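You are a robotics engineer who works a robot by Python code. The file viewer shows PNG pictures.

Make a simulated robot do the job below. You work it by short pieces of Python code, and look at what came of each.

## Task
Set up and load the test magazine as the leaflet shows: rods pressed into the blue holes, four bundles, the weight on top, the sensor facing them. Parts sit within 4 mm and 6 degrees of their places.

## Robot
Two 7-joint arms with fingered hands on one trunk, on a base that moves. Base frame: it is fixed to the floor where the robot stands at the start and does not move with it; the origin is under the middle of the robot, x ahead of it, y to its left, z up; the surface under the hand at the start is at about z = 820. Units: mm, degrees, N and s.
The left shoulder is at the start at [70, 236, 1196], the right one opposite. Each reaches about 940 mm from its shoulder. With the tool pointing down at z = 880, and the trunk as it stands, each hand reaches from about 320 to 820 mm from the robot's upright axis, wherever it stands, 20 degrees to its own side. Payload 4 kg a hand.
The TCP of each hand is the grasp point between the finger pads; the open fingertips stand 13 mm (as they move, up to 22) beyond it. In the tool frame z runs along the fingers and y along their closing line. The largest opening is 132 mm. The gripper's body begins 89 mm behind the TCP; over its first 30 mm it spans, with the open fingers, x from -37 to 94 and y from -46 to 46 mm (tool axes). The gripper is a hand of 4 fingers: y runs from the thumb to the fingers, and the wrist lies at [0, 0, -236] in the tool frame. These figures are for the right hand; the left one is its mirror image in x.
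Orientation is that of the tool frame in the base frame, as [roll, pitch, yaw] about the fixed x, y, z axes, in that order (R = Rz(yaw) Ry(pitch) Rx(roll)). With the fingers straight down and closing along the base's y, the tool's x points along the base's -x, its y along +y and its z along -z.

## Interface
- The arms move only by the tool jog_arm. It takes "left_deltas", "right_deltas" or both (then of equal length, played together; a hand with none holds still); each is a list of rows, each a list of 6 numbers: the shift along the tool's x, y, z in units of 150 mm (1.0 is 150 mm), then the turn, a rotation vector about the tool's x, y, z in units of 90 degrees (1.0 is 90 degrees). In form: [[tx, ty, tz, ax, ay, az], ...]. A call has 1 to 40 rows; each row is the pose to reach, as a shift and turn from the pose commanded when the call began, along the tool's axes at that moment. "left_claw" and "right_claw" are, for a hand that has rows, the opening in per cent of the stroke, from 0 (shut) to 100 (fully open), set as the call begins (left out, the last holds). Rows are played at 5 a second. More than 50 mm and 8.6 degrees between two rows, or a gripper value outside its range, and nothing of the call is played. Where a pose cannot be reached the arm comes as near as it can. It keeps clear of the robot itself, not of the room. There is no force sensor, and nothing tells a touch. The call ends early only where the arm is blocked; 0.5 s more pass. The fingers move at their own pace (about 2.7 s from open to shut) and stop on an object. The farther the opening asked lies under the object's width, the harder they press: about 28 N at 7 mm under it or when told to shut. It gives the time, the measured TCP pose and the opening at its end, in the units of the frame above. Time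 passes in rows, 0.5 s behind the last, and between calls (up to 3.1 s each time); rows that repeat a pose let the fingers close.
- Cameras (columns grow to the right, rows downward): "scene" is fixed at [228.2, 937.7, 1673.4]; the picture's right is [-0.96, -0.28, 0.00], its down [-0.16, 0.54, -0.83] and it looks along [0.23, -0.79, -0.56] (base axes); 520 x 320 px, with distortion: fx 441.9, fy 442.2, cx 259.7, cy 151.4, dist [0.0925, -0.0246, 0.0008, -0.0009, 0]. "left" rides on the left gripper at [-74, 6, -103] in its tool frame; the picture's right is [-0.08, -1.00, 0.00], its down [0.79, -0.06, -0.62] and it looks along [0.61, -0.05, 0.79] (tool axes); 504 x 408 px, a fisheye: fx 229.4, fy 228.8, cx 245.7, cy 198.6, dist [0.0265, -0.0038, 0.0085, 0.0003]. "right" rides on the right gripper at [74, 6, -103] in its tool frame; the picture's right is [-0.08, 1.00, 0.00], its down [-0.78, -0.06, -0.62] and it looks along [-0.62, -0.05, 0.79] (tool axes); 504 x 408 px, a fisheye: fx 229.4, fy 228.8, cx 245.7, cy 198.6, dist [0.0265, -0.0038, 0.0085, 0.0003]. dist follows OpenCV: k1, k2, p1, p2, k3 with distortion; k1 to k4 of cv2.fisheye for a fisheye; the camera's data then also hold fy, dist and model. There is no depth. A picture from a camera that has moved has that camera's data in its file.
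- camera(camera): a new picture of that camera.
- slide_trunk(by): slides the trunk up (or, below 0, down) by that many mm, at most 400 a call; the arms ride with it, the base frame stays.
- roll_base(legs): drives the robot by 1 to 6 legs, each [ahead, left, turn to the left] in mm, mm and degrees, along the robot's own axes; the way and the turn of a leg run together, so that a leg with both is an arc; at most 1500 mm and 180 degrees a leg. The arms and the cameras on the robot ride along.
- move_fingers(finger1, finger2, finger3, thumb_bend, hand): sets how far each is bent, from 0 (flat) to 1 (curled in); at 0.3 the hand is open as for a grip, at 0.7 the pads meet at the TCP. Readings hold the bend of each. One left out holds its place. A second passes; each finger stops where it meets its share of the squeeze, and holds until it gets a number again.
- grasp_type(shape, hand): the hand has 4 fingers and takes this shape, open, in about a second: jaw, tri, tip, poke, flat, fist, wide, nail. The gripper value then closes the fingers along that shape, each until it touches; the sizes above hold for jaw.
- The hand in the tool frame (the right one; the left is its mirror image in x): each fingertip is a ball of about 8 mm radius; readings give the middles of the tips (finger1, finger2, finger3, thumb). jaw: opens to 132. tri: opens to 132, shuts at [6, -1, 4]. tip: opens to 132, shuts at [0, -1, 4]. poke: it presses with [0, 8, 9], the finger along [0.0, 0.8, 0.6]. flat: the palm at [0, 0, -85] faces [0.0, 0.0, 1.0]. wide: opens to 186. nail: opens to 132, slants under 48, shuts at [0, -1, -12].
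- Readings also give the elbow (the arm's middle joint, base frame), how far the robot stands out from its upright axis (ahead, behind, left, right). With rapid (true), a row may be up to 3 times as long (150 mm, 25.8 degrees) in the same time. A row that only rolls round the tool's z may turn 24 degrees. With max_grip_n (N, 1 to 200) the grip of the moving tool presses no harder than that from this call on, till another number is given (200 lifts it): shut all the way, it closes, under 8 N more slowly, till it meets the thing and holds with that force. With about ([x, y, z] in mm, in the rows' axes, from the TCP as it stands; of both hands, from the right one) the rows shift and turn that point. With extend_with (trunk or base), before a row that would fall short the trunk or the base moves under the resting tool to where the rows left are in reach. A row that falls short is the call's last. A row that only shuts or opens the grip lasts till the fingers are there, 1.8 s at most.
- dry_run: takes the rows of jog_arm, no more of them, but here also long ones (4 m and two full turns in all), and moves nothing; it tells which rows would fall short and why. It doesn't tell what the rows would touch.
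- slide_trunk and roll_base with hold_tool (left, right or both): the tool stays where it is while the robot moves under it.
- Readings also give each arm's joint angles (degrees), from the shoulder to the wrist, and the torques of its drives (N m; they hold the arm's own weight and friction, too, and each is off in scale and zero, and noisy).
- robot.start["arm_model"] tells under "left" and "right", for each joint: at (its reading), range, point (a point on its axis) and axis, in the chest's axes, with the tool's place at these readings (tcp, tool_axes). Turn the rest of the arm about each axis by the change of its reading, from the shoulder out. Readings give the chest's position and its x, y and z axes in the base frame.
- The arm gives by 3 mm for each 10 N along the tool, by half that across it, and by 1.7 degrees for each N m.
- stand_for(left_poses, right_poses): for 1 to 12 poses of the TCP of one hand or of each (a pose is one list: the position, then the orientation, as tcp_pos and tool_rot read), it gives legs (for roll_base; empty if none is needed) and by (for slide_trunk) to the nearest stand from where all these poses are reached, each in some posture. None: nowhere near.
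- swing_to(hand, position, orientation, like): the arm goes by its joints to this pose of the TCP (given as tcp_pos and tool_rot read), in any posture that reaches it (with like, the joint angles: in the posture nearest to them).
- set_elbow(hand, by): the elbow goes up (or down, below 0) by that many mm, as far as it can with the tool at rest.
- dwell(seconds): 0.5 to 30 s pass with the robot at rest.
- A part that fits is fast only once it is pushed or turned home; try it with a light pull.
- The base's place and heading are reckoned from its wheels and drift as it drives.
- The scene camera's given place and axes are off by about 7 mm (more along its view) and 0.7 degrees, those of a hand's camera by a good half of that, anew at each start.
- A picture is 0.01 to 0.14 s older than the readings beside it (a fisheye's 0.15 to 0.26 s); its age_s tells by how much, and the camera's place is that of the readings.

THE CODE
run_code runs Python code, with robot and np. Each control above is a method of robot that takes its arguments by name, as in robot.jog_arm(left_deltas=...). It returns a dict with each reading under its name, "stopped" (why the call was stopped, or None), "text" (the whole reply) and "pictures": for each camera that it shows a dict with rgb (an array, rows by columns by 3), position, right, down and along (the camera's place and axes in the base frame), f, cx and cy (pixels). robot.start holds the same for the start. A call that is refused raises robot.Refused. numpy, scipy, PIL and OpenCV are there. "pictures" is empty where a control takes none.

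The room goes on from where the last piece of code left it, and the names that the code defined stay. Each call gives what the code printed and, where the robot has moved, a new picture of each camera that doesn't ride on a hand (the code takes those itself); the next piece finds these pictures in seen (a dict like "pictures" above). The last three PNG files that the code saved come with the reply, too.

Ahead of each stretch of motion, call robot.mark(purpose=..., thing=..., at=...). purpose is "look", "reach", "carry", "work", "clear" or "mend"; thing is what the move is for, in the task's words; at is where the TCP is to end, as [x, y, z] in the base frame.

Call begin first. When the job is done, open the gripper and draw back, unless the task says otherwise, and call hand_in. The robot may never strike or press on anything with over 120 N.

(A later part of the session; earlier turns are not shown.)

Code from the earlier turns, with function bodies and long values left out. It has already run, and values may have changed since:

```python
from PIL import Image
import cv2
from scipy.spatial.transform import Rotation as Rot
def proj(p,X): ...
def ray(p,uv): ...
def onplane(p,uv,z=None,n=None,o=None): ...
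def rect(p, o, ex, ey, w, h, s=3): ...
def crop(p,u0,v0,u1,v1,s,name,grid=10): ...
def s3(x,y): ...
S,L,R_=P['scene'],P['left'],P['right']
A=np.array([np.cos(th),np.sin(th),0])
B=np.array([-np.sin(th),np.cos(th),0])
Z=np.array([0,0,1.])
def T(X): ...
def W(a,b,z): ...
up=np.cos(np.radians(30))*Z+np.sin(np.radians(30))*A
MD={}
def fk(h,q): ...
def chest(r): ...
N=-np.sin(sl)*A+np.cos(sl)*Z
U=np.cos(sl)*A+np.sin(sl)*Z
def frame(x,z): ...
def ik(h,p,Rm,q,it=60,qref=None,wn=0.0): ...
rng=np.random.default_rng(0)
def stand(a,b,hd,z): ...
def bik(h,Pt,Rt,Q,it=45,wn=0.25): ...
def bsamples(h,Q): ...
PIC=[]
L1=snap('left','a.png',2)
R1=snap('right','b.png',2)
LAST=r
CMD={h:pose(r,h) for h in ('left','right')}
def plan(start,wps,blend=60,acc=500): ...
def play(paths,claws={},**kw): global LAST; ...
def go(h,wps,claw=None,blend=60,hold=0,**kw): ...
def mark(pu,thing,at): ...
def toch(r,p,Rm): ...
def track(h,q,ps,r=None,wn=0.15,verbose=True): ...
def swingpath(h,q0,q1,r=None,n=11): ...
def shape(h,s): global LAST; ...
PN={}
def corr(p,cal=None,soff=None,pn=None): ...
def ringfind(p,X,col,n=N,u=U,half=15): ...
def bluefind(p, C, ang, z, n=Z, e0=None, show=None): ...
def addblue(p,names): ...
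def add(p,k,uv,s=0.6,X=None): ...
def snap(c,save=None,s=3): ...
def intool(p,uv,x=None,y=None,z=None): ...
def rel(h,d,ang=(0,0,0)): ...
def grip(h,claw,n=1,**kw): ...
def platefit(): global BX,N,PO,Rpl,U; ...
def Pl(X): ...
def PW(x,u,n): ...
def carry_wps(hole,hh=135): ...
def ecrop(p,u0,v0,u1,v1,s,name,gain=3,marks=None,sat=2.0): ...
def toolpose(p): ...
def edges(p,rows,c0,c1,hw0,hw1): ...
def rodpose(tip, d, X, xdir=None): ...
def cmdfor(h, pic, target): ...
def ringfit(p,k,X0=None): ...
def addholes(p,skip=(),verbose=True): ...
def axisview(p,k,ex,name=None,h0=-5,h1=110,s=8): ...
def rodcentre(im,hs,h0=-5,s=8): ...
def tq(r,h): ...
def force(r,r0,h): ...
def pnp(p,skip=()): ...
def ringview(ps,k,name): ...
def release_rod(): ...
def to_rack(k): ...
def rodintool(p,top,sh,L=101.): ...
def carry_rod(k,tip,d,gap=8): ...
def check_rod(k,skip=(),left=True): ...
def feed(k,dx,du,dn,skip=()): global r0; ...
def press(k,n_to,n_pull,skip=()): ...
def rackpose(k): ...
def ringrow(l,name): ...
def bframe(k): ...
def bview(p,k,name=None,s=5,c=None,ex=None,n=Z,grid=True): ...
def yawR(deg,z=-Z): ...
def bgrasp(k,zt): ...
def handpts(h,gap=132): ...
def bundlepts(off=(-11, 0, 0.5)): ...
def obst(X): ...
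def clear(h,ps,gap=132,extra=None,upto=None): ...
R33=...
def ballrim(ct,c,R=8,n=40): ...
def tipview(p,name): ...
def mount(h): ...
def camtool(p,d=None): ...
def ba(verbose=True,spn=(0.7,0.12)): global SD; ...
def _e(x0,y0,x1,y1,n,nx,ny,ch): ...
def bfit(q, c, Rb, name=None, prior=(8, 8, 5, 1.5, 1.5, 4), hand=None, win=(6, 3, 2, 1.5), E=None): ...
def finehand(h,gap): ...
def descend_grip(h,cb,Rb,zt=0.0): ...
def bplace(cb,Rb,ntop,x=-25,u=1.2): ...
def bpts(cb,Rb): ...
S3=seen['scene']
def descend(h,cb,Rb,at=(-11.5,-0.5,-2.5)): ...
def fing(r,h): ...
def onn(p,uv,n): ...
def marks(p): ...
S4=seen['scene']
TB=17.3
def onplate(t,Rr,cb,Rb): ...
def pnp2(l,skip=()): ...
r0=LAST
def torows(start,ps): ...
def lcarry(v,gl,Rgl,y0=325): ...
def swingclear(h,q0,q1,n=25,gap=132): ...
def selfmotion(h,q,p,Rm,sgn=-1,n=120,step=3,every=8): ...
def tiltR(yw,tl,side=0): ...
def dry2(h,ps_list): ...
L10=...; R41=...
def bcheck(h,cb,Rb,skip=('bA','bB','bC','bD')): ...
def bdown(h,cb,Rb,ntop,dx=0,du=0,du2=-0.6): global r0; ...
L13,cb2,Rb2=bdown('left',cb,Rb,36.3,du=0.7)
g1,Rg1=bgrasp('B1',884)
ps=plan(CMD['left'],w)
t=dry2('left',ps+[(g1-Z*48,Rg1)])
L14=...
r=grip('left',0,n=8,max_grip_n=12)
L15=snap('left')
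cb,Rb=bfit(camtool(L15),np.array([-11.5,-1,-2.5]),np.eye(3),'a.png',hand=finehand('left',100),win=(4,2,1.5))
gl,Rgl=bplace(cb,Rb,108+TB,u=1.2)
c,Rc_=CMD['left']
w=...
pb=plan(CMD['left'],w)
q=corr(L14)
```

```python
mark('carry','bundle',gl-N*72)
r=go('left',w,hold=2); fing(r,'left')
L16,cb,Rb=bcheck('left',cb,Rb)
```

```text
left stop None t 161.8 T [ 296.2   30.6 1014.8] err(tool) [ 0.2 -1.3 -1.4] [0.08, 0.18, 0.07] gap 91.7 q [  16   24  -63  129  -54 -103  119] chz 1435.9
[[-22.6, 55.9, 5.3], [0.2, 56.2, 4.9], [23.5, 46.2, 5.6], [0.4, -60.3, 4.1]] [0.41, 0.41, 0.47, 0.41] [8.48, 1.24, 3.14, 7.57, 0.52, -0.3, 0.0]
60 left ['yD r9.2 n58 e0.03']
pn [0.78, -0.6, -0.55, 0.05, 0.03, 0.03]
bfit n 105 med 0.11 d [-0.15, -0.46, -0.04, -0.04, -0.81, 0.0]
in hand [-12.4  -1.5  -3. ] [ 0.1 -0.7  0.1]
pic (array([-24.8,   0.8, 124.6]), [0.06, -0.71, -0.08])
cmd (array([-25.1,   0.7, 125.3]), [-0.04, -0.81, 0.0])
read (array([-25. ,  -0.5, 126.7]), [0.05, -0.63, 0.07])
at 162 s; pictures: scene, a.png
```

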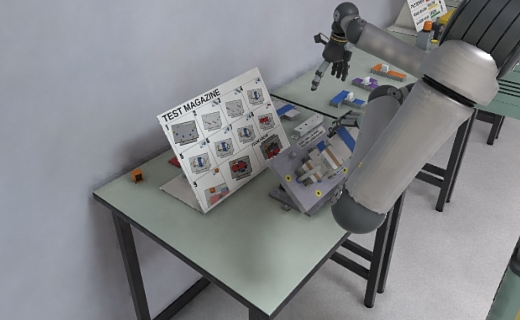

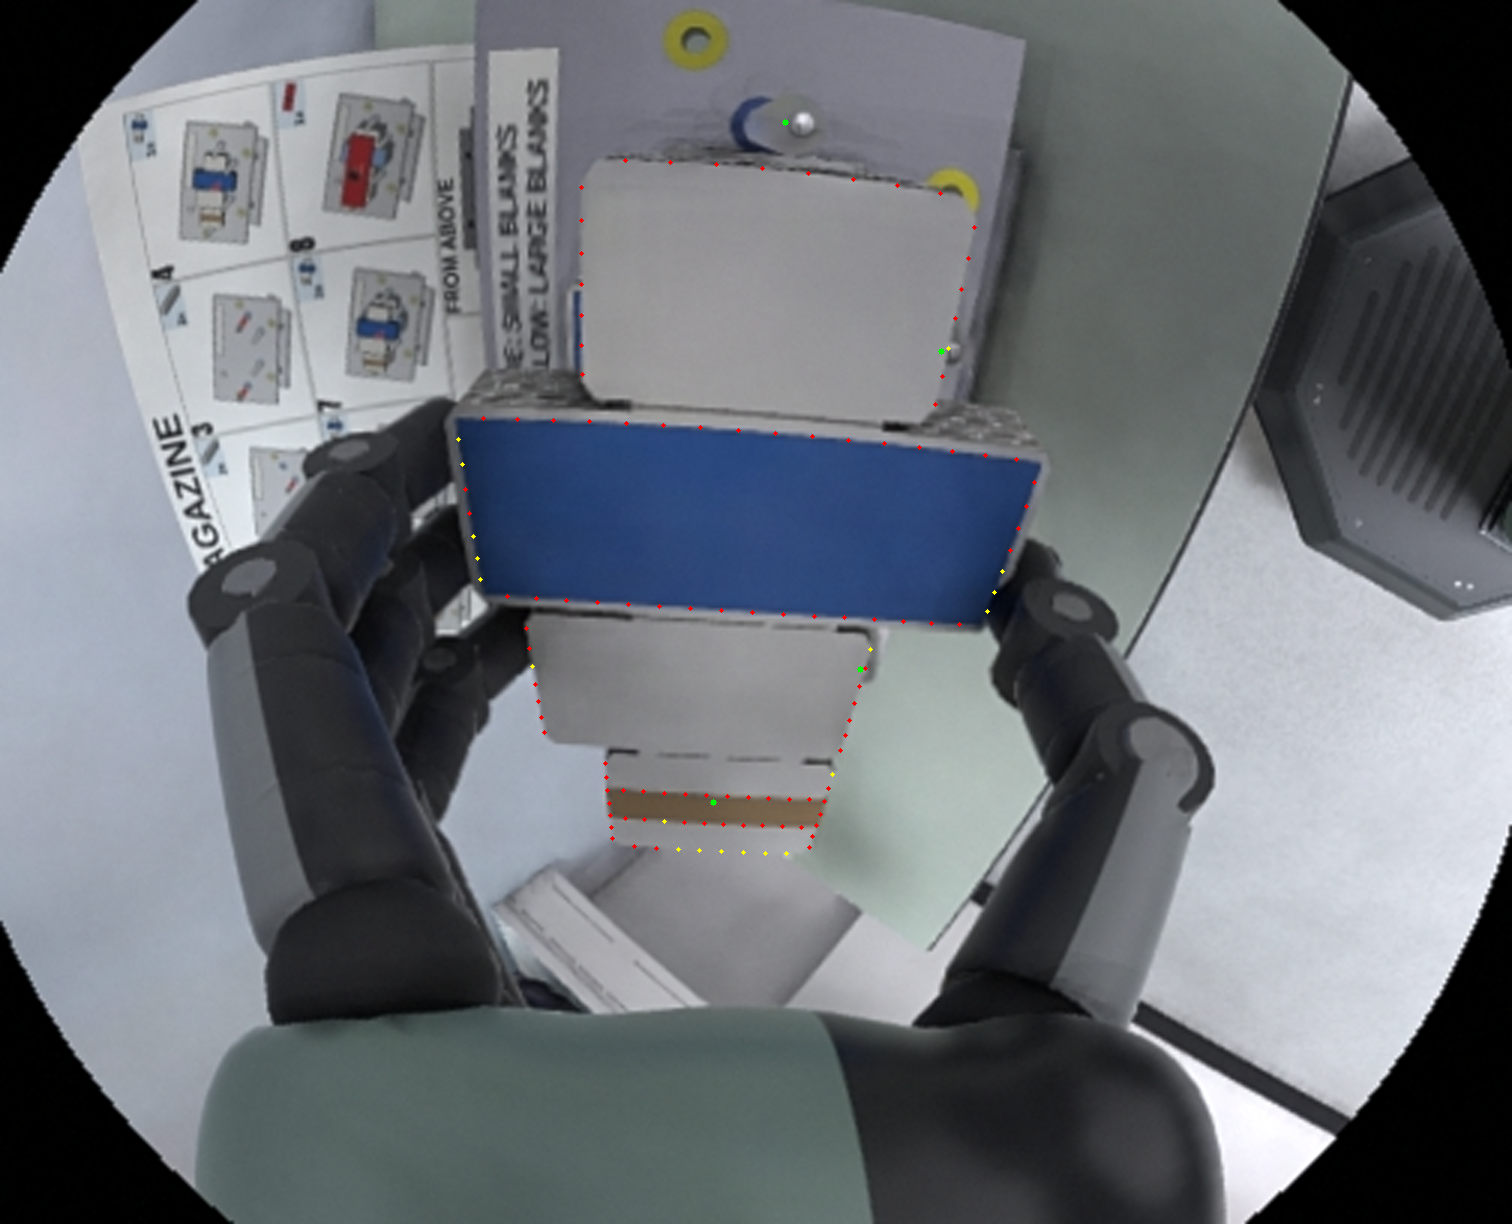

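```python
L17,cb2,Rb2=bdown('left',cb,Rb,54.0,du=0,du2=-1.0)
```

```text
left stop None t 164.1 T [340.7  31.  960.3] err(tool) [ 0.8 -1.2 -2.4] [0.08, 0.18, 0.07] gap 91.6 q [ 34  25 -79 117 -59 -91 139] chz 1436.0
F [-4.1  5.4 -9.3]
[[-22.6, 55.9, 5.3], [0.2, 56.2, 4.9], [23.5, 46.2, 5.6], [0.4, -60.3, 4.1]] [0.41, 0.41, 0.47, 0.41] [12.95, 0.56, 4.73, 6.04, 0.51, -0.48, 0.08]
61 left ['yB r9.3 n64 e0.12', 'yC r9.3 n72 e0.03']
pn [1.06, 0.68, -0.64, -0.02, 0.03, 0.05]
bfit n 109 med 0.13 d [-0.18, 0.07, -0.1, 0.07, 0.28, -0.04]
in hand [-12.5  -1.4  -3.1] [ 0.2 -0.4  0. ]
pic (array([-24.5,  -1. ,  54.8]), [0.08, -0.34, -0.05])
cmd (array([-25.3,  -0.2,  54.1]), [0.04, -0.54, -0.04])
read (array([-24.6,  -1.4,  56.5]), [0.12, -0.36, 0.03])
at 164 s; pictures: scene, a.png
```

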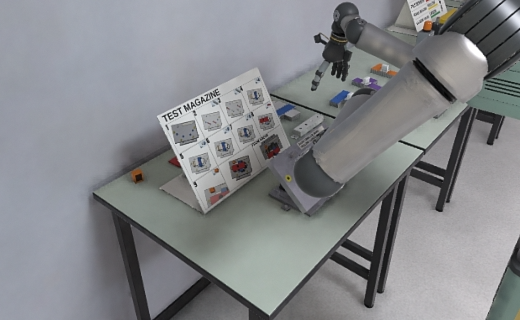

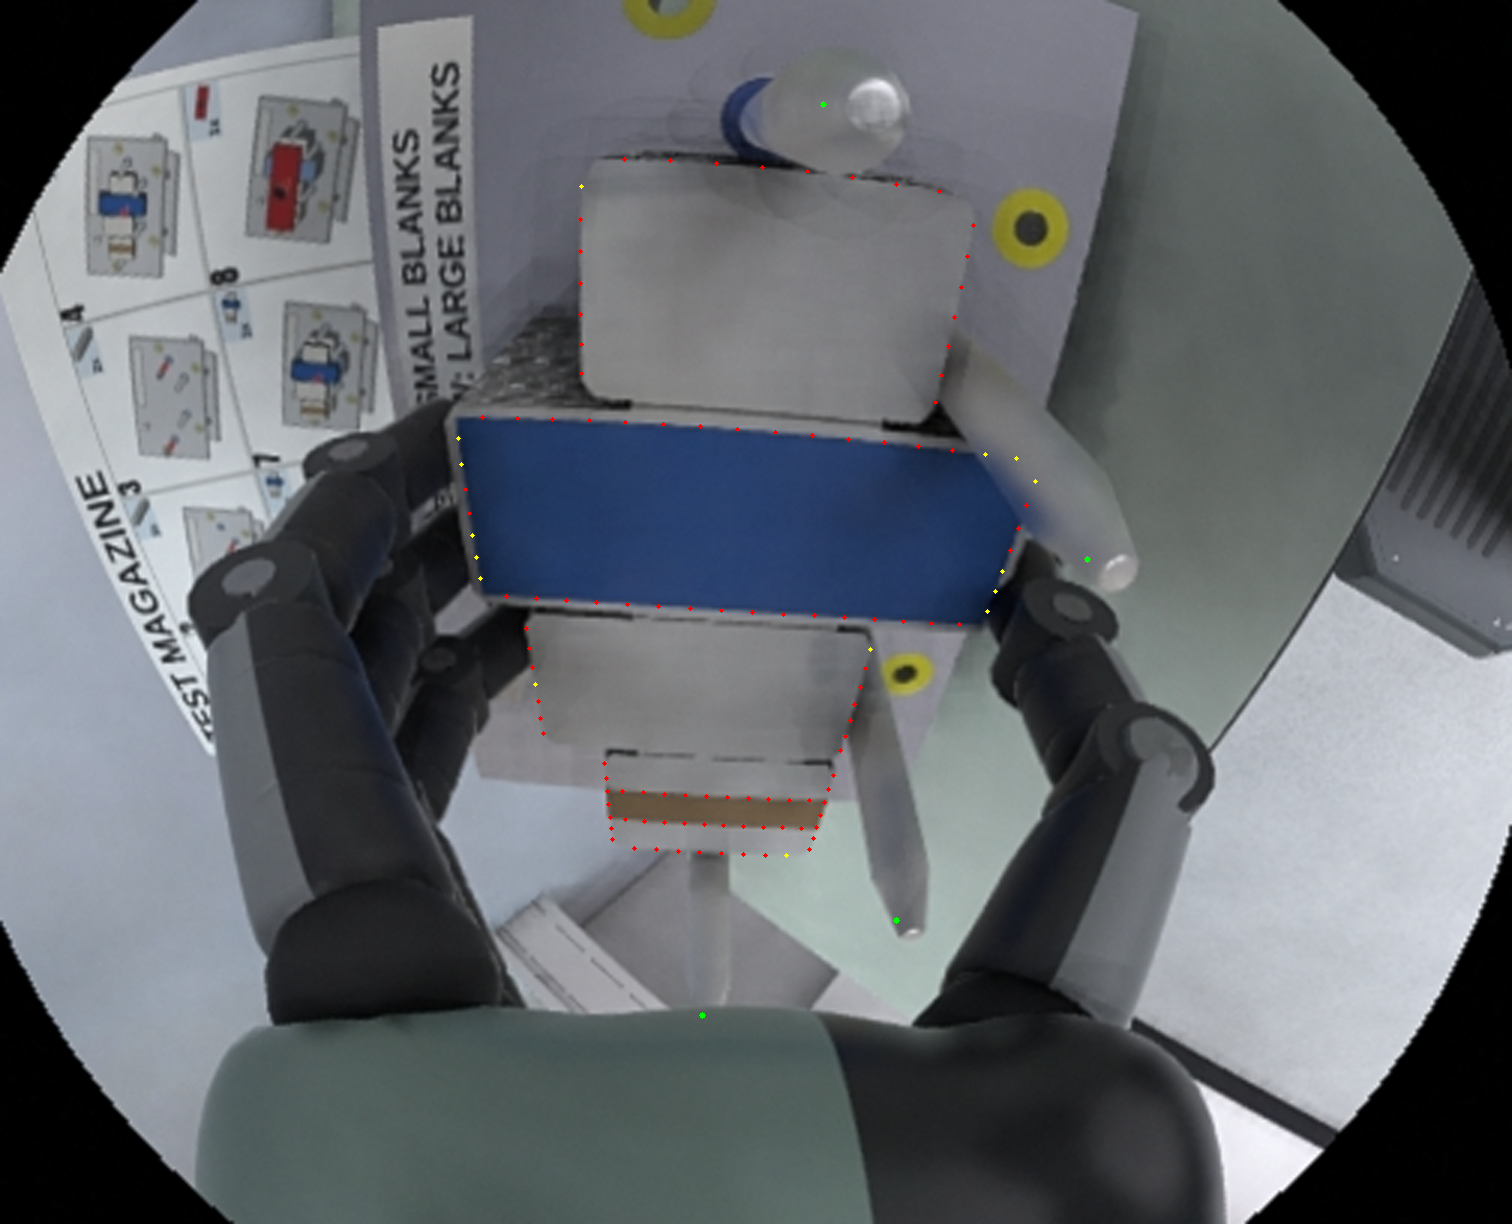

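```python
ecrop(R41,0,20,130,170,8,'a.png',gain=1.8,sat=1)
q=corr(R41)
for n,uv,z in [('base far corner',(277,113),821),('base near corner',(362,478),821),('block far bottom',(166,193),821),('block near',(217,416),821),('weight corner top',(80,140),828),('weight corner bot',(85,165),820),('weight edge',(35,208),820)]:
    print(n,T(onplane(q,s3(*uv),z)))
q=corr(S); print('S base corner',T(onplane(q,(158.5,187.8),821)),'leaf BL',T(onplane(q,s3(616,640),820)),'leaf TL',T(onplane(q,s3(472,346),n=B,o=W(0,322,0))))
print('S block',T(onplane(q,(181.5,172),821)),'weight far left top',T(onplane(q,(168,160.7),828)),'edge',T(onplane(q,(180,166.5),828)))
print('sensor bottom corners',[T(onplane(q,uv,820)) for uv in ((135,183.2),(143.5,180),(131,177))],'top',[T(onplane(q,uv,850)) for uv in ((130.5,171.3),(138.7,167.7),(141.5,172.5),(133.5,175))])
print('table corners',T(onplane(q,s3(280,580),820)),T(onplane(q,s3(808,950),820)))
print('legs',T(onplane(q,s3(1105,918),0)),T(onplane(q,s3(1143,875),0)))
q=corr(L14); print('left wall',[T(onplane(q,s3(*uv),0)) for uv in ((468,745),(700,770),(925,788),(1300,782),(1395,760),(1435,715))])
q=corr(L1); print([T(onplane(q,((u+.5)/2-.5,(v+.5)/2-.5),0)) for u,v in ((85,148),(112,272),(103,285),(62,75),(140,385))])
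Image.fromarray(rect(corr(L1),W(1100,2000,0),-B,-A,2600,2200,0.4)).save('b.png')
Image.fromarray(rect(corr(S3 if 'cam' in S3 else S4),W(1100,1000,0),-B,-A,2000,1800,0.5)).save('c.png')
```

```text
base far corner [753.1 -97.5 821. ]
base near corner [563.2 -96.1 821. ]
block far bottom [743.1 -17.1 821. ]
block near [617.5 -14.  821. ]
weight corner top [798.5  35.6 828. ]
weight corner bot [787.3  44.  820. ]
weight edge [784.3  98.  820. ]
S base corner [751.6 325.3 821. ] leaf BL [563.  316.8 820. ] leaf TL [ 708.9  322.  1086.1]
S block [757.2 227.7 821. ] weight far left top [829.6 219.2 828. ] edge [775.3 216.6 828. ]
sensor bottom corners [array([825.8, 354.4, 820. ]), array([818.5, 328.2, 820. ]), array([860.8, 342.5, 820. ])] top [array([849.5, 347. , 850. ]), array([845.2, 319.7, 850. ]), array([818.6, 330.1, 850. ]), array([827.1, 353.1, 850. ])]
table corners [883.6 460.2 820. ] [218.2 463.6 820. ]
legs [ 275.2 -322.2    0. ] [ 266.8 -427.2   -0. ]
left wall [array([ 949.3, 1539.5,    0. ]), array([ 391.3, 1541.9,    0. ]), array([-176. , 1567.5,    0. ]), array([-1614.8,  1578. ,     0. ]), array([-2148.6,  1487.9,     0. ]), array([-2149.3,  1247.2,     0. ])]
[array([ 381. , 1522.7,    0. ]), array([-163.9, 1542.5,    0. ]), array([-224.2, 1626.3,    0. ]), array([ 686.6, 1583.7,    0. ]), array([-785.1, 1627.4,    0. ])]
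at 164 s; pictures: a.png, b.png, c.png
```

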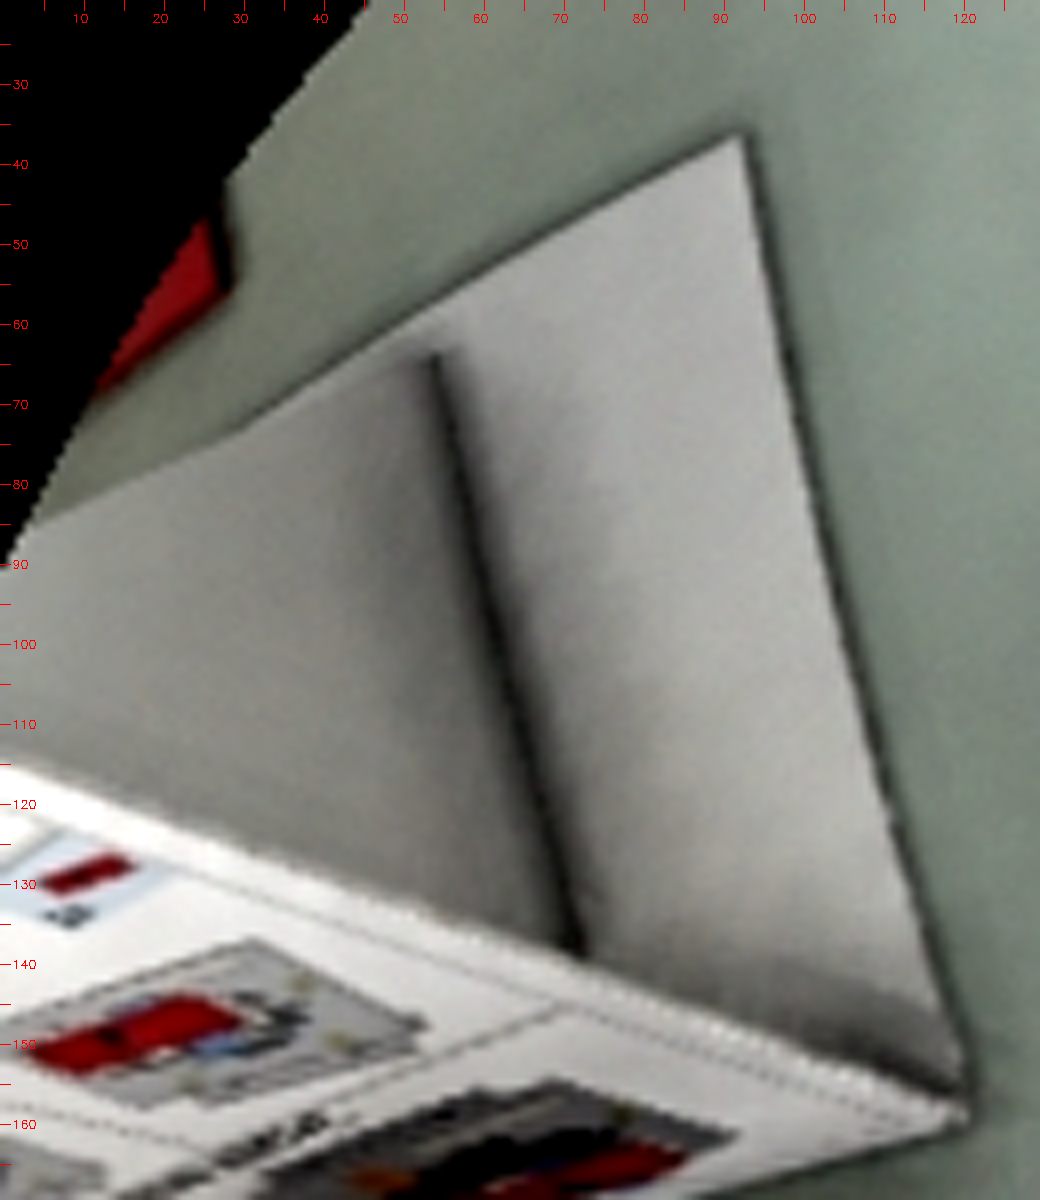

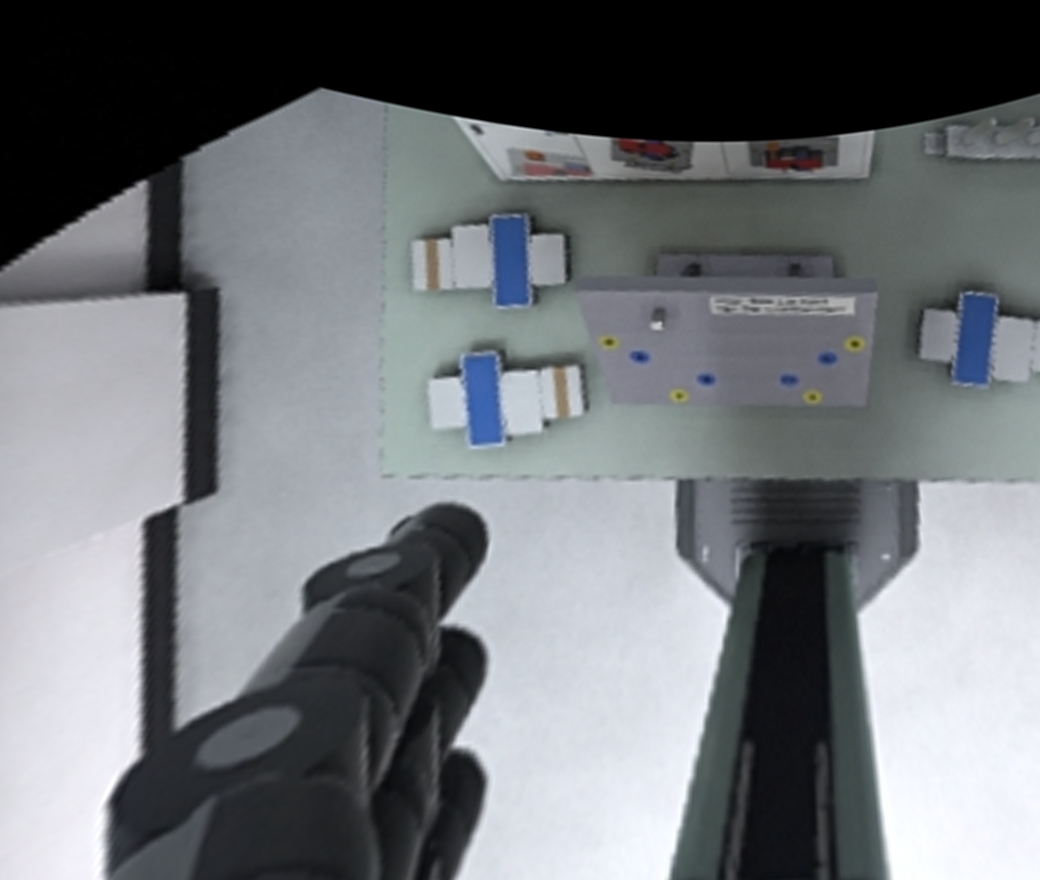

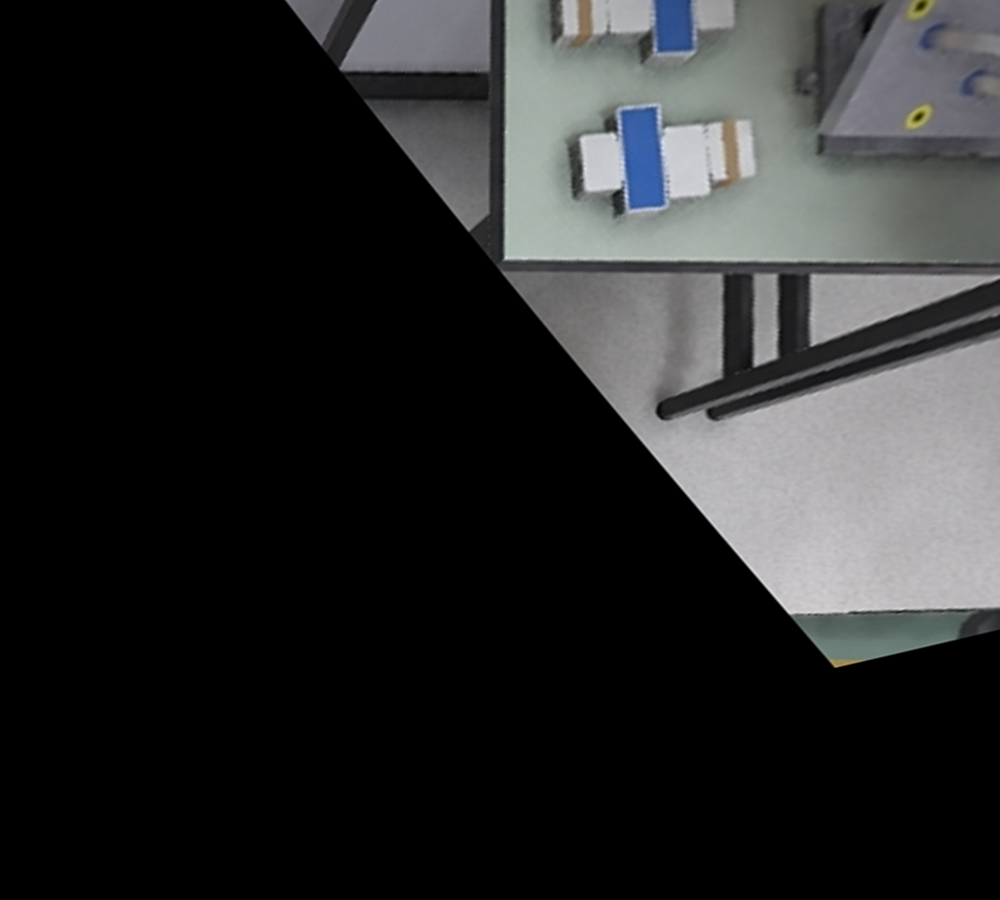

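```python
_obst=obst
def obst(X):
    d=_obst(X); t=T(X); la=t[...,0]; lz=t[...,2]-820
    rear=la-(746-lz*0.115); front=-((la-566)*0.866-lz*0.5)
    side=np.maximum(np.maximum(-20-t[...,1],t[...,1]-245),0)
    d['leaf']=np.minimum(d['leaf'],np.hypot(np.maximum(np.maximum(rear,front),np.maximum(lz-268,0)),side))
    return d
def fake(a,b,z,hd=0):
    c,Rb=stand(a,b,hd,z); return {'chest position':c,'chest axes':Rb.T}
def postures(h,r,p,Rm,ns=80,top=4):
    c,Rb=chest(r); pc,Rc2=toch(r,p,Rm); Q,e=bik(h,np.tile(pc,(ns,1)),np.tile(Rc2,(ns,1,1)),np.c_[rng.uniform(0,150,ns),rng.uniform(-10,110,ns),rng.uniform(-140,20,ns),rng.uniform(30,120,ns),rng.uniform(-80,30,ns),rng.uniform(-60,80,ns),rng.uniform(-170,170,ns)],wn=0.1)
    Q=Q[e<2]
    if not len(Q): print('none'); return
    lo,hi=MD[h]['rng'].T; m=np.minimum(Q-lo,hi-Q).min(1); Ps,rs=bsamples(h,Q); d=(obst(Ps[:,:15]@Rb.T+c)['leaf']-rs[:15]).min(1)
    sc=np.minimum(m,d/1.5)
    for i in np.argsort(-sc)[:top]: print(Q[i].astype(int),'margin',int(m[i]),'leaf',int(d[i]),'elbow',T(Rb@fk(h,Q[i])[2][3]+c).astype(int))
    return Q[np.argmax(sc)]
for a0 in (140,180,220):
    for z0 in (1435,):
        for nm,p,Rm in (('weight',W(808,132,848),yawR(94)),('weight180',W(808,132,848),yawR(274)),('weight hi',W(808,132,1170),yawR(94)),('sensor',W(836,340,840),yawR(75))):
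            print(a0,z0,nm); postures('left',fake(a0,0,z0),p,Rm,top=2)
q=corr(R33); ecrop(R41,160,290,260,340,8,'a.png',gain=1.5,sat=1)
print('column (R41)',[T(onplane(corr(R41),s3(*uv),z)) for uv,z in (((545,930),820),((705,930),820))])
print(LAST['stands out'],LAST['chest position'],T(np.array(LAST['chest position'])))
```

```text
140 1435 weight
[ 50  -4 -11  19 -16 -68  30] margin 17 leaf -22 elbow [ 492  201 1238]
[ 50  -4 -11  19 -15 -69  29] margin 17 leaf -22 elbow [ 491  200 1237]
140 1435 weight180
[  52   -4  -13   14  -20  -66 -145] margin 12 leaf -17 elbow [ 500  201 1250]
[  52   -4  -13   14  -20  -66 -145] margin 12 leaf -17 elbow [ 500  201 1250]
140 1435 weight hi
[ 107    7 -123   54  -74   31  140] margin 9 leaf 270 elbow [ 544  254 1521]
[ 106    7 -122   54  -74   31  140] margin 9 leaf 270 elbow [ 544  254 1520]
140 1435 sensor
none
180 1435 weight
[  67   -2 -114   21  -60   11  125] margin 19 leaf 35 elbow [ 562  196 1291]
[  67   -2 -113   21  -60   11  125] margin 19 leaf 35 elbow [ 562  195 1291]
180 1435 weight180
[  69    0 -122   27  -56   16  -46] margin 22 leaf 34 elbow [ 567  205 1300]
[  69    0 -122   27  -56   16  -46] margin 22 leaf 35 elbow [ 567  205 1300]
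180 1435 weight hi
[ 109   14 -118   70  -73   25  149] margin 10 leaf 270 elbow [ 575  298 1534]
[ 108   14 -118   70  -74   24  148] margin 9 leaf 270 elbow [ 576  298 1532]
180 1435 sensor
[ 47  12  -3  21 -28 -67   4] margin 19 leaf 0 elbow [ 520  309 1231]
[ 47  12  -3  21 -28 -67   4] margin 19 leaf 0 elbow [ 520  309 1230]
220 1435 weight
[  68   10 -106   48  -60   -2  133] margin 23 leaf 35 elbow [ 606  273 1300]
[  67   11 -104   47  -61   -4  132] margin 22 leaf 35 elbow [ 604  273 1296]
220 1435 weight180
[  69   10 -108   48  -60   -1  -44] margin 23 leaf 35 elbow [ 608  272 1303]
[  69   10 -109   48  -59    0  -44] margin 24 leaf 35 elbow [ 608  271 1304]
220 1435 weight hi
[ 110   19 -116   83  -73   21  156] margin 10 leaf 270 elbow [ 605  329 1542]
[ 110   19 -116   83  -73   21  156] margin 10 leaf 270 elbow [ 606  329 1541]
220 1435 sensor
[  68   22 -113   34  -55   12   95] margin 28 leaf 60 elbow [ 591  342 1302]
[  68   22 -113   34  -55   12   95] margin 28 leaf 60 elbow [ 591  342 1302]
column (R41) [array([217.4, -86.2, 820. ]), array([ 210.8, -206.5,  820. ])]
[713.0, 288.0, 425.0, 374.0] [-69.4, 29.5, 1436.0] [ -75.4    0.  1436. ]
at 164 s; pictures: a.png
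```

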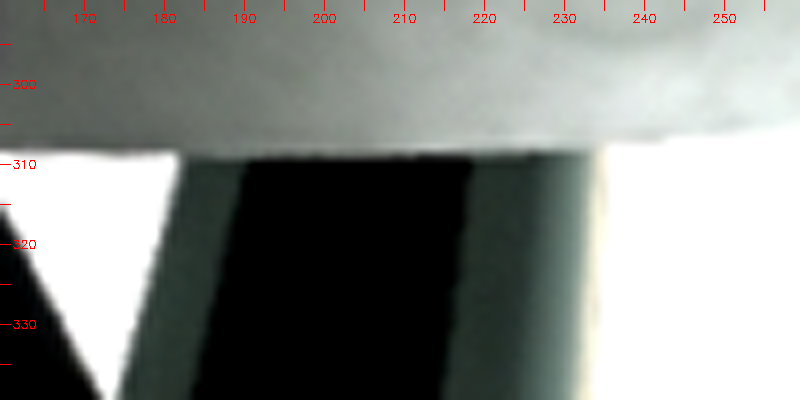

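```python
def vline(obs):
    M=[];b_=[]
    for p,uv in obs:
        q=corr(p); d=T(ray(q,uv))[:2]; o=T(q['position'])[:2]; n=np.array([-d[1],d[0]]); n/=np.linalg.norm(n); M.append(n); b_.append(n@o)
    return np.linalg.lstsq(np.array(M),np.array(b_),rcond=None)[0]
print('panel left edge',vline([(R41,(190,310)),(L10,s3(150,515))]),'right edge',vline([(R41,(218,310)),(L10,s3(150,650))]))
print('R33', vline([(R41,(218,310)),(R33,(450,137))]), vline([(R41,(190,310)),(R33,(450,183))]))
print('base',LAST['robot x, y, heading'],T(np.r_[LAST['robot x, y, heading'][:2],0]))
Image.fromarray(cv2.resize(L10['rgb'][100:340,0:170],None,fx=4,fy=4)).save('a.png')
Image.fromarray(rect(corr(R1),W(600,700,150),-B,-A,1400,1200,0.7)).save('b.png')
crop(S4,80,170,420,320,4,'c.png')
```

```text
panel left edge [-177.    84.2] right edge [-193.8  -38.7]
R33 [-214.6  -31.9] [-223.7  106.8]
base [-75.2, 30.8, -23.1] [-81.3  -1.    0. ]
at 164 s; pictures: a.png, b.png, c.png
```

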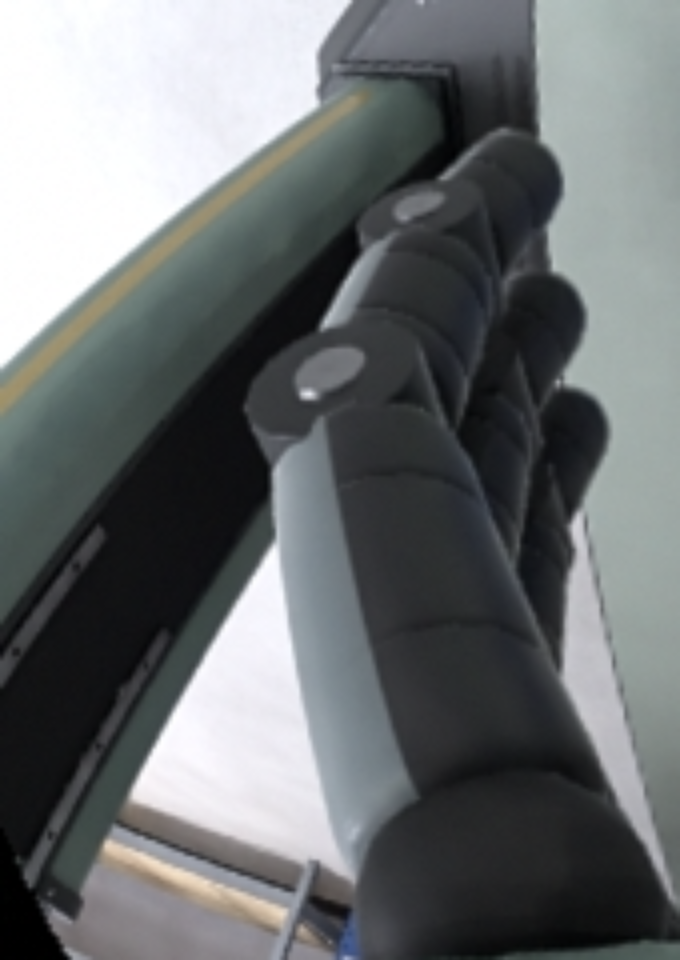

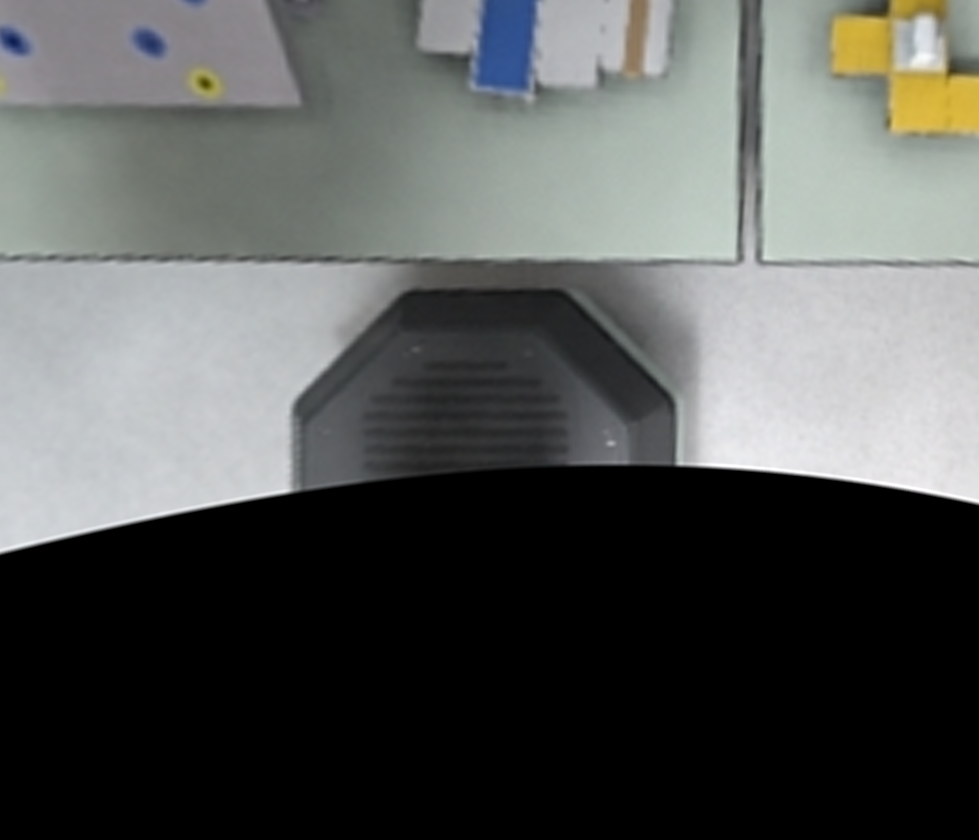

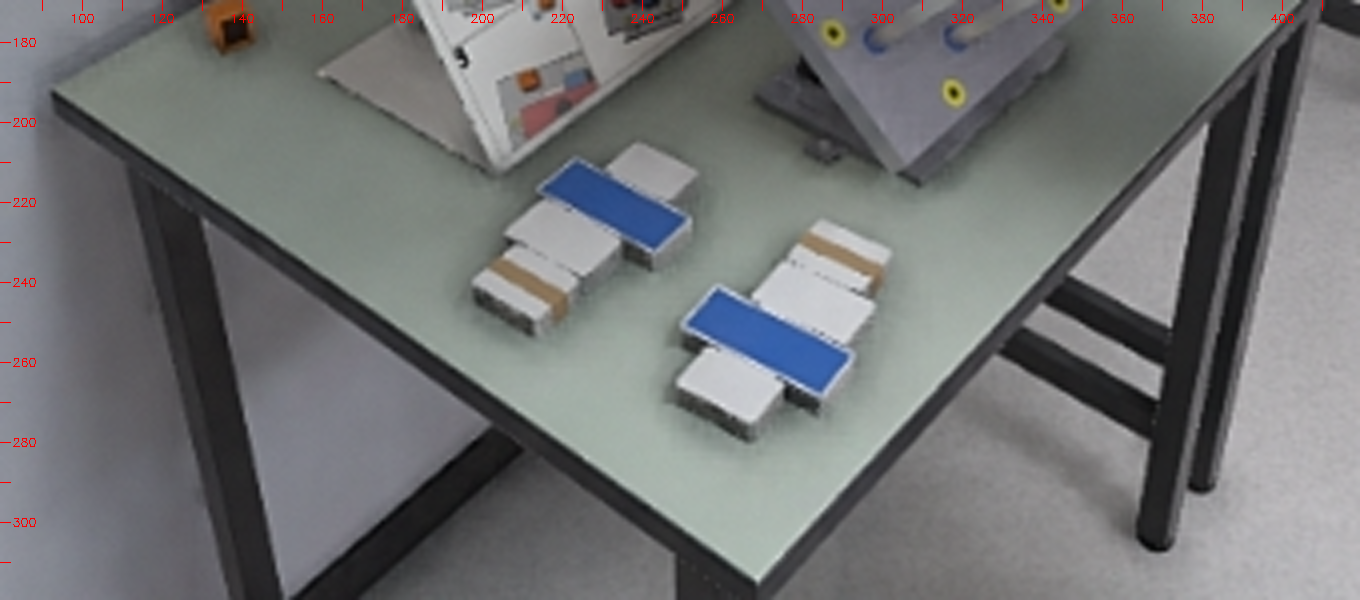

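```python
FW=np.array([290.,40]); off=W(FW[0],FW[1],0)
c,Rc_=CMD['left']; hiW=W(812,150,1160)-off; RW=yawR(94)
for w in ([(c+N*82,Rc_,160,12),(W(430,150,1130),tiltR(90,35)),(hiW,RW)],[(c+N*82,Rc_,160,12),(W(420,230,1130),tiltR(90,30)),(W(480,250,1200),tiltR(90,5)),(hiW,RW)]):
    print(dry2('left',plan(CMD['left'],w)))
o=track('left',LAST['left_joint angles'],plan(CMD['left'],[(c+N*82,Rc_,160,12),(W(400,130,1110),tiltR(90,40))]),verbose=False); qa=o[-1,:7]; print(qa)
pc,Rc2=toch(LAST,hiW,RW); qb,e=ik('left',pc,Rc2,[105,19,-116,83,-73,21,150]); print(qb,e)
swingpath('left',qa,qb,n=7); swingclear('left',qa,qb)
```

```text
left hand would fall short: row 10, 11, 12, 13, 14 (row 10: joint 6 at its end (1 is at the shoulder); short by 15.0 mm and 5.0 degrees; another posture of the arm reaches the last pose; with extend_with the robot looks for a place from which the rows are in reach)
left hand would fall short: row 10, 11, 12, 13, 14, 15, 16, 17 (row 10: joint 6 at its end (1 is at the shoulder); short by 10.0 mm and 2.0 degrees; another posture of the arm reaches the last pose; with extend_with the robot looks for a place from which the rows are in reach)
[  5.7  26.5 -33.9 137.6  -6.1 -95.3  47.9]
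[ 107.9   16.3 -114.3   78.7  -74.6   20.5  155.5] 0.03660490218969875
[ 400  130 1109] z [ 0.6  0.  -0.8] elbow [  48  376 1121] 122
[ 457   -4 1149] z [ 0.8 -0.3 -0.6] elbow [ 136  361 1144] 155
[ 457 -116 1157] z [ 0.6 -0.6 -0.5] elbow [ 214  348 1191] 175
[ 439 -162 1123] z [ 0.4 -0.7 -0.6] elbow [ 275  336 1259] 194
[ 445 -122 1080] z [ 0.2 -0.5 -0.8] elbow [ 315  325 1342] 214
[ 483  -16 1082] z [ 0.1 -0.3 -1. ] elbow [ 331  315 1434] 220
[ 522  110 1159] z [ 0.  0. -1.] elbow [ 320  307 1528] 208
25 {'hand': {'plate': (66, 18), 'rods': (59, 0), 'leaf': (121, 22), 'table': (208, 17), 'wall': (283, 24)}}
arm {'plate': 138, 'rods': 151, 'leaf': 212, 'table': 243, 'wall': 320}
off line 282
at 164 s; pictures: scene
```

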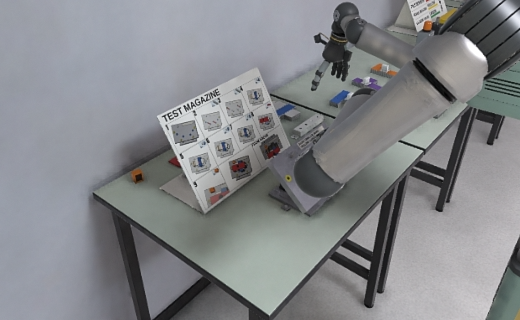

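```python
print(T(CMD['left'][0]),Pl(CMD['left'][0]))
```

```text
[343.1  30.2 959.2] [-12.8   1.2  51. ]
at 164 s; pictures: none, as the robot has not moved
```

```python
c,Rc_=CMD['left']
print(T(c+N*90))
mark('clear','third bundle',c+N*90)
ps=[CMD['left']]*3+plan(CMD['left'],[(c+N*90,Rc_,150)])
r=play({'left':ps},{'left':92})
pL=snap('left','a.png')
print(r['left_joint angles'])
```

```text
[ 285.3   30.4 1028.2]
left stop None t 167.5 T [ 285.3   33.3 1029.1] err(tool) [ 2.9  0.5 -0.8] [0.08, 0.18, 0.07] gap 121.5 q [  13   23  -61  132  -54 -106  115] chz 1436.1
[13.0, 23.5, -61.2, 132.8, -54.3, -106.2, 115.8]
at 168 s; pictures: scene, a.png
```

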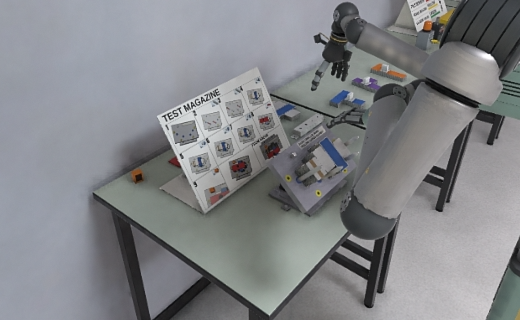

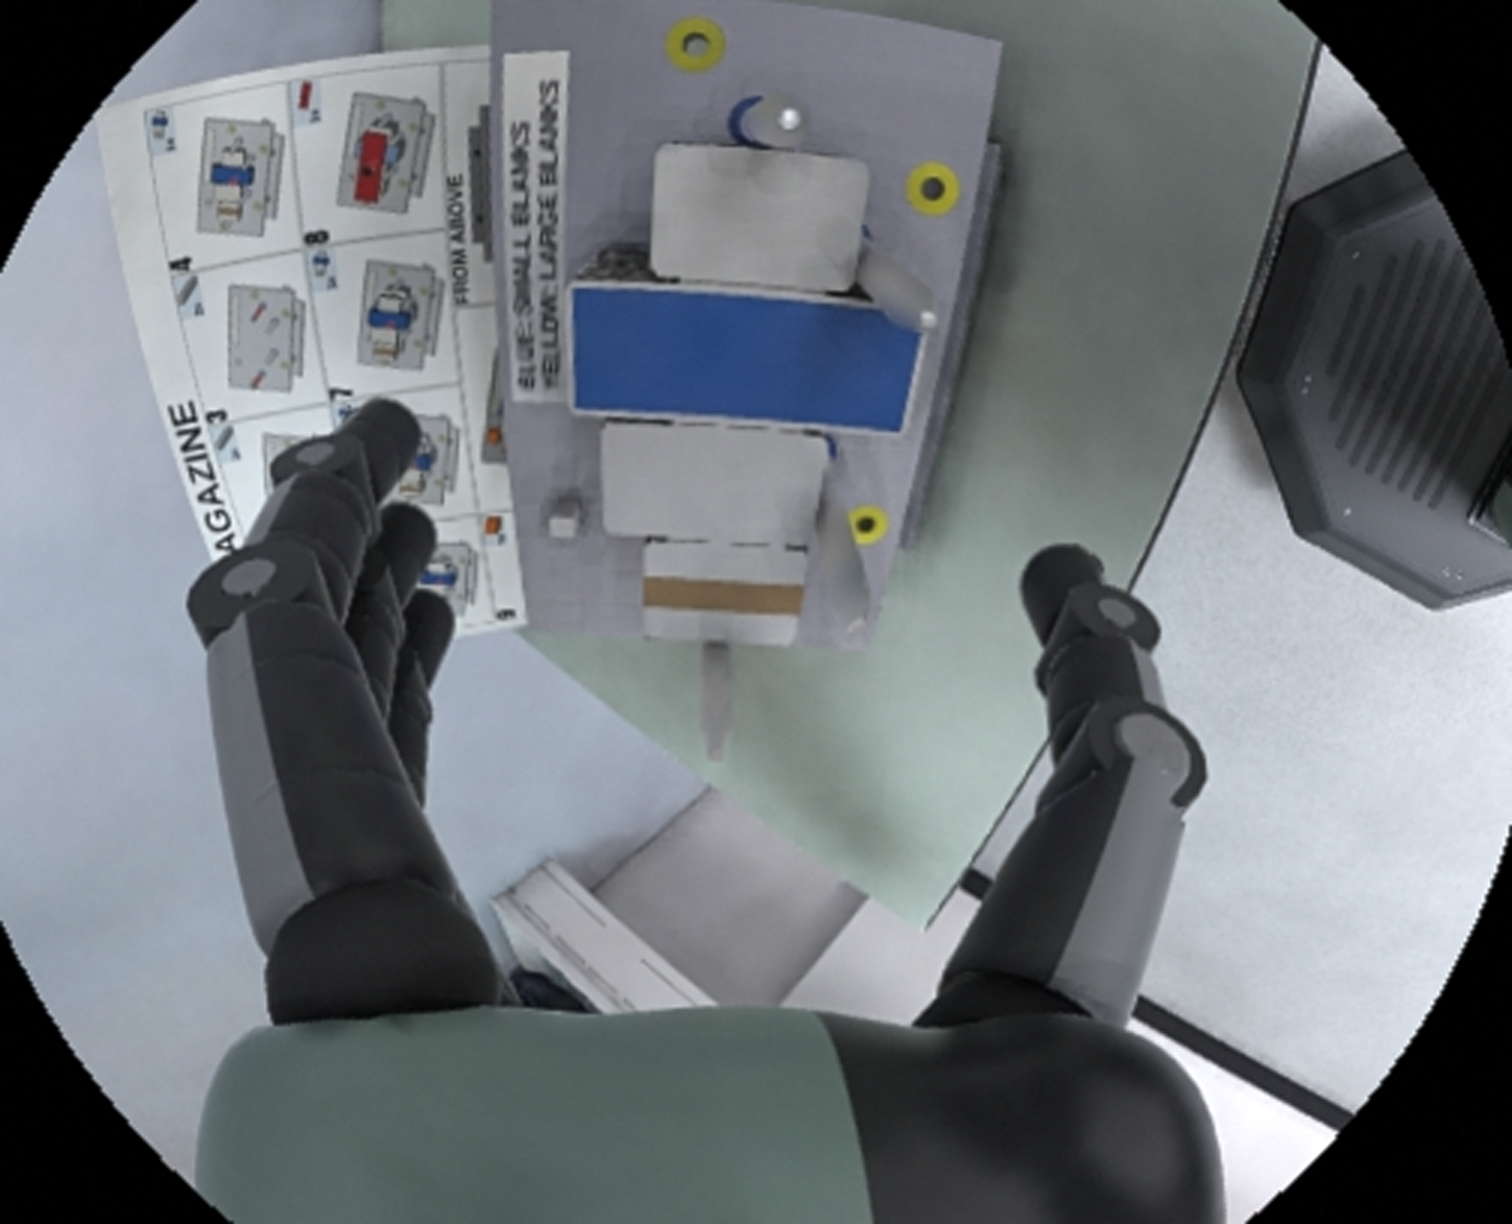

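```python
pL=snap('left'); pnp2(pL,('bA','bB','bC','bD')); q=corr(pL); print(pL['id'])
c3,R3=bfit(q,PW(-25,-1,54.5),frame(BX,-N),'a.png',win=(3,2,1.5)); print(Pl(c3),np.degrees(Rot.from_matrix(frame(BX,-N).T@R3).as_rotvec()))
ecrop(pL,170,150,210,190,24,'b.png',gain=2.5,sat=1)
for i,p in enumerate(PIC):
    if p['cam']!='scene' and p['stand']==1 and i>=30:
        qq=corr(p); u=proj(qq,PW(62.5,65,10)); print(i,p['cam'],Pl(qq['position']).round(),u.round(),i in PN)
```

```text
63 left ['yB r9.4 n56 e0.08', 'yC r9.3 n72 e0.04', 'yD r9.3 n68 e0.03']
pn [0.9, 0.59, -1.11, -0.01, 0.07, 0.03]
63
bfit n 121 med 0.12 d [0.61, -0.2, 0.78, -0.03, -0.16, -0.15]
[-24.4  -1.2  53.7] [-0.  -0.2 -0.1]
30 right [-17.  -4. 203.] [300. -47.] True
31 left [-76. 465. 385.] [181.  69.] True
32 right [-17.  -4. 203.] [300. -47.] True
33 left [-76. 465. 385.] [181.  69.] True
34 right [-17.  -5. 191.] [306. -49.] True
35 right [-18.  -6. 191.] [307. -51.] True
36 right [-18.  -6. 191.] [307. -51.] True
37 left [-78. 465. 387.] [181.  68.] True
38 right [-18.  -3. 194.] [303. -50.] True
39 left [-76. 465. 385.] [181.  69.] True
40 right [-17.  -2. 187.] [305. -53.] True
41 right [-18.  -4. 175.] [313. -60.] True
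42 right [-18.  -2. 176.] [310. -60.] True
43 right [-345.   45.   62.] [261. 397.] True
44 right [-348.    6.   17.] [256. 434.] False
45 right [ 64.   6. 220.] [311.  49.] True
46 left [-76. 465. 386.] [181.  68.] True
47 right [-347.   31.   54.] [257. 408.] False
48 right [-349.    9.   14.] [264. 434.] False
49 right [-349.   17.   27.] [262. 425.] False
50 right [ 62.   6. 223.] [309.  47.] False
51 left [-76. 465. 386.] [181.  68.] True
52 right [ 63.   5. 116.] [370.  55.] True
53 left [357. -16. 100.] [302. 392.] False
54 right [-341.  316.    0.] [ 29. 294.] False
55 left [356. -46.  62.] [300. 431.] False
56 left [-91.   7. 227.] [184. 182.] True
57 left [-91.   8. 139.] [165. 239.] True
58 left [196. 122. -11.] [ 669. -434.] False
59 left [197.  90. -51.] [1195. -799.] False
60 left [-90.   8. 226.] [185. 182.] True
61 left [-89.   6. 156.] [168. 224.] True
62 left [-88.   8. 245.] [188. 173.] False
63 left [-89.   7. 246.] [187. 172.] True
at 168 s; pictures: a.png, b.png
```

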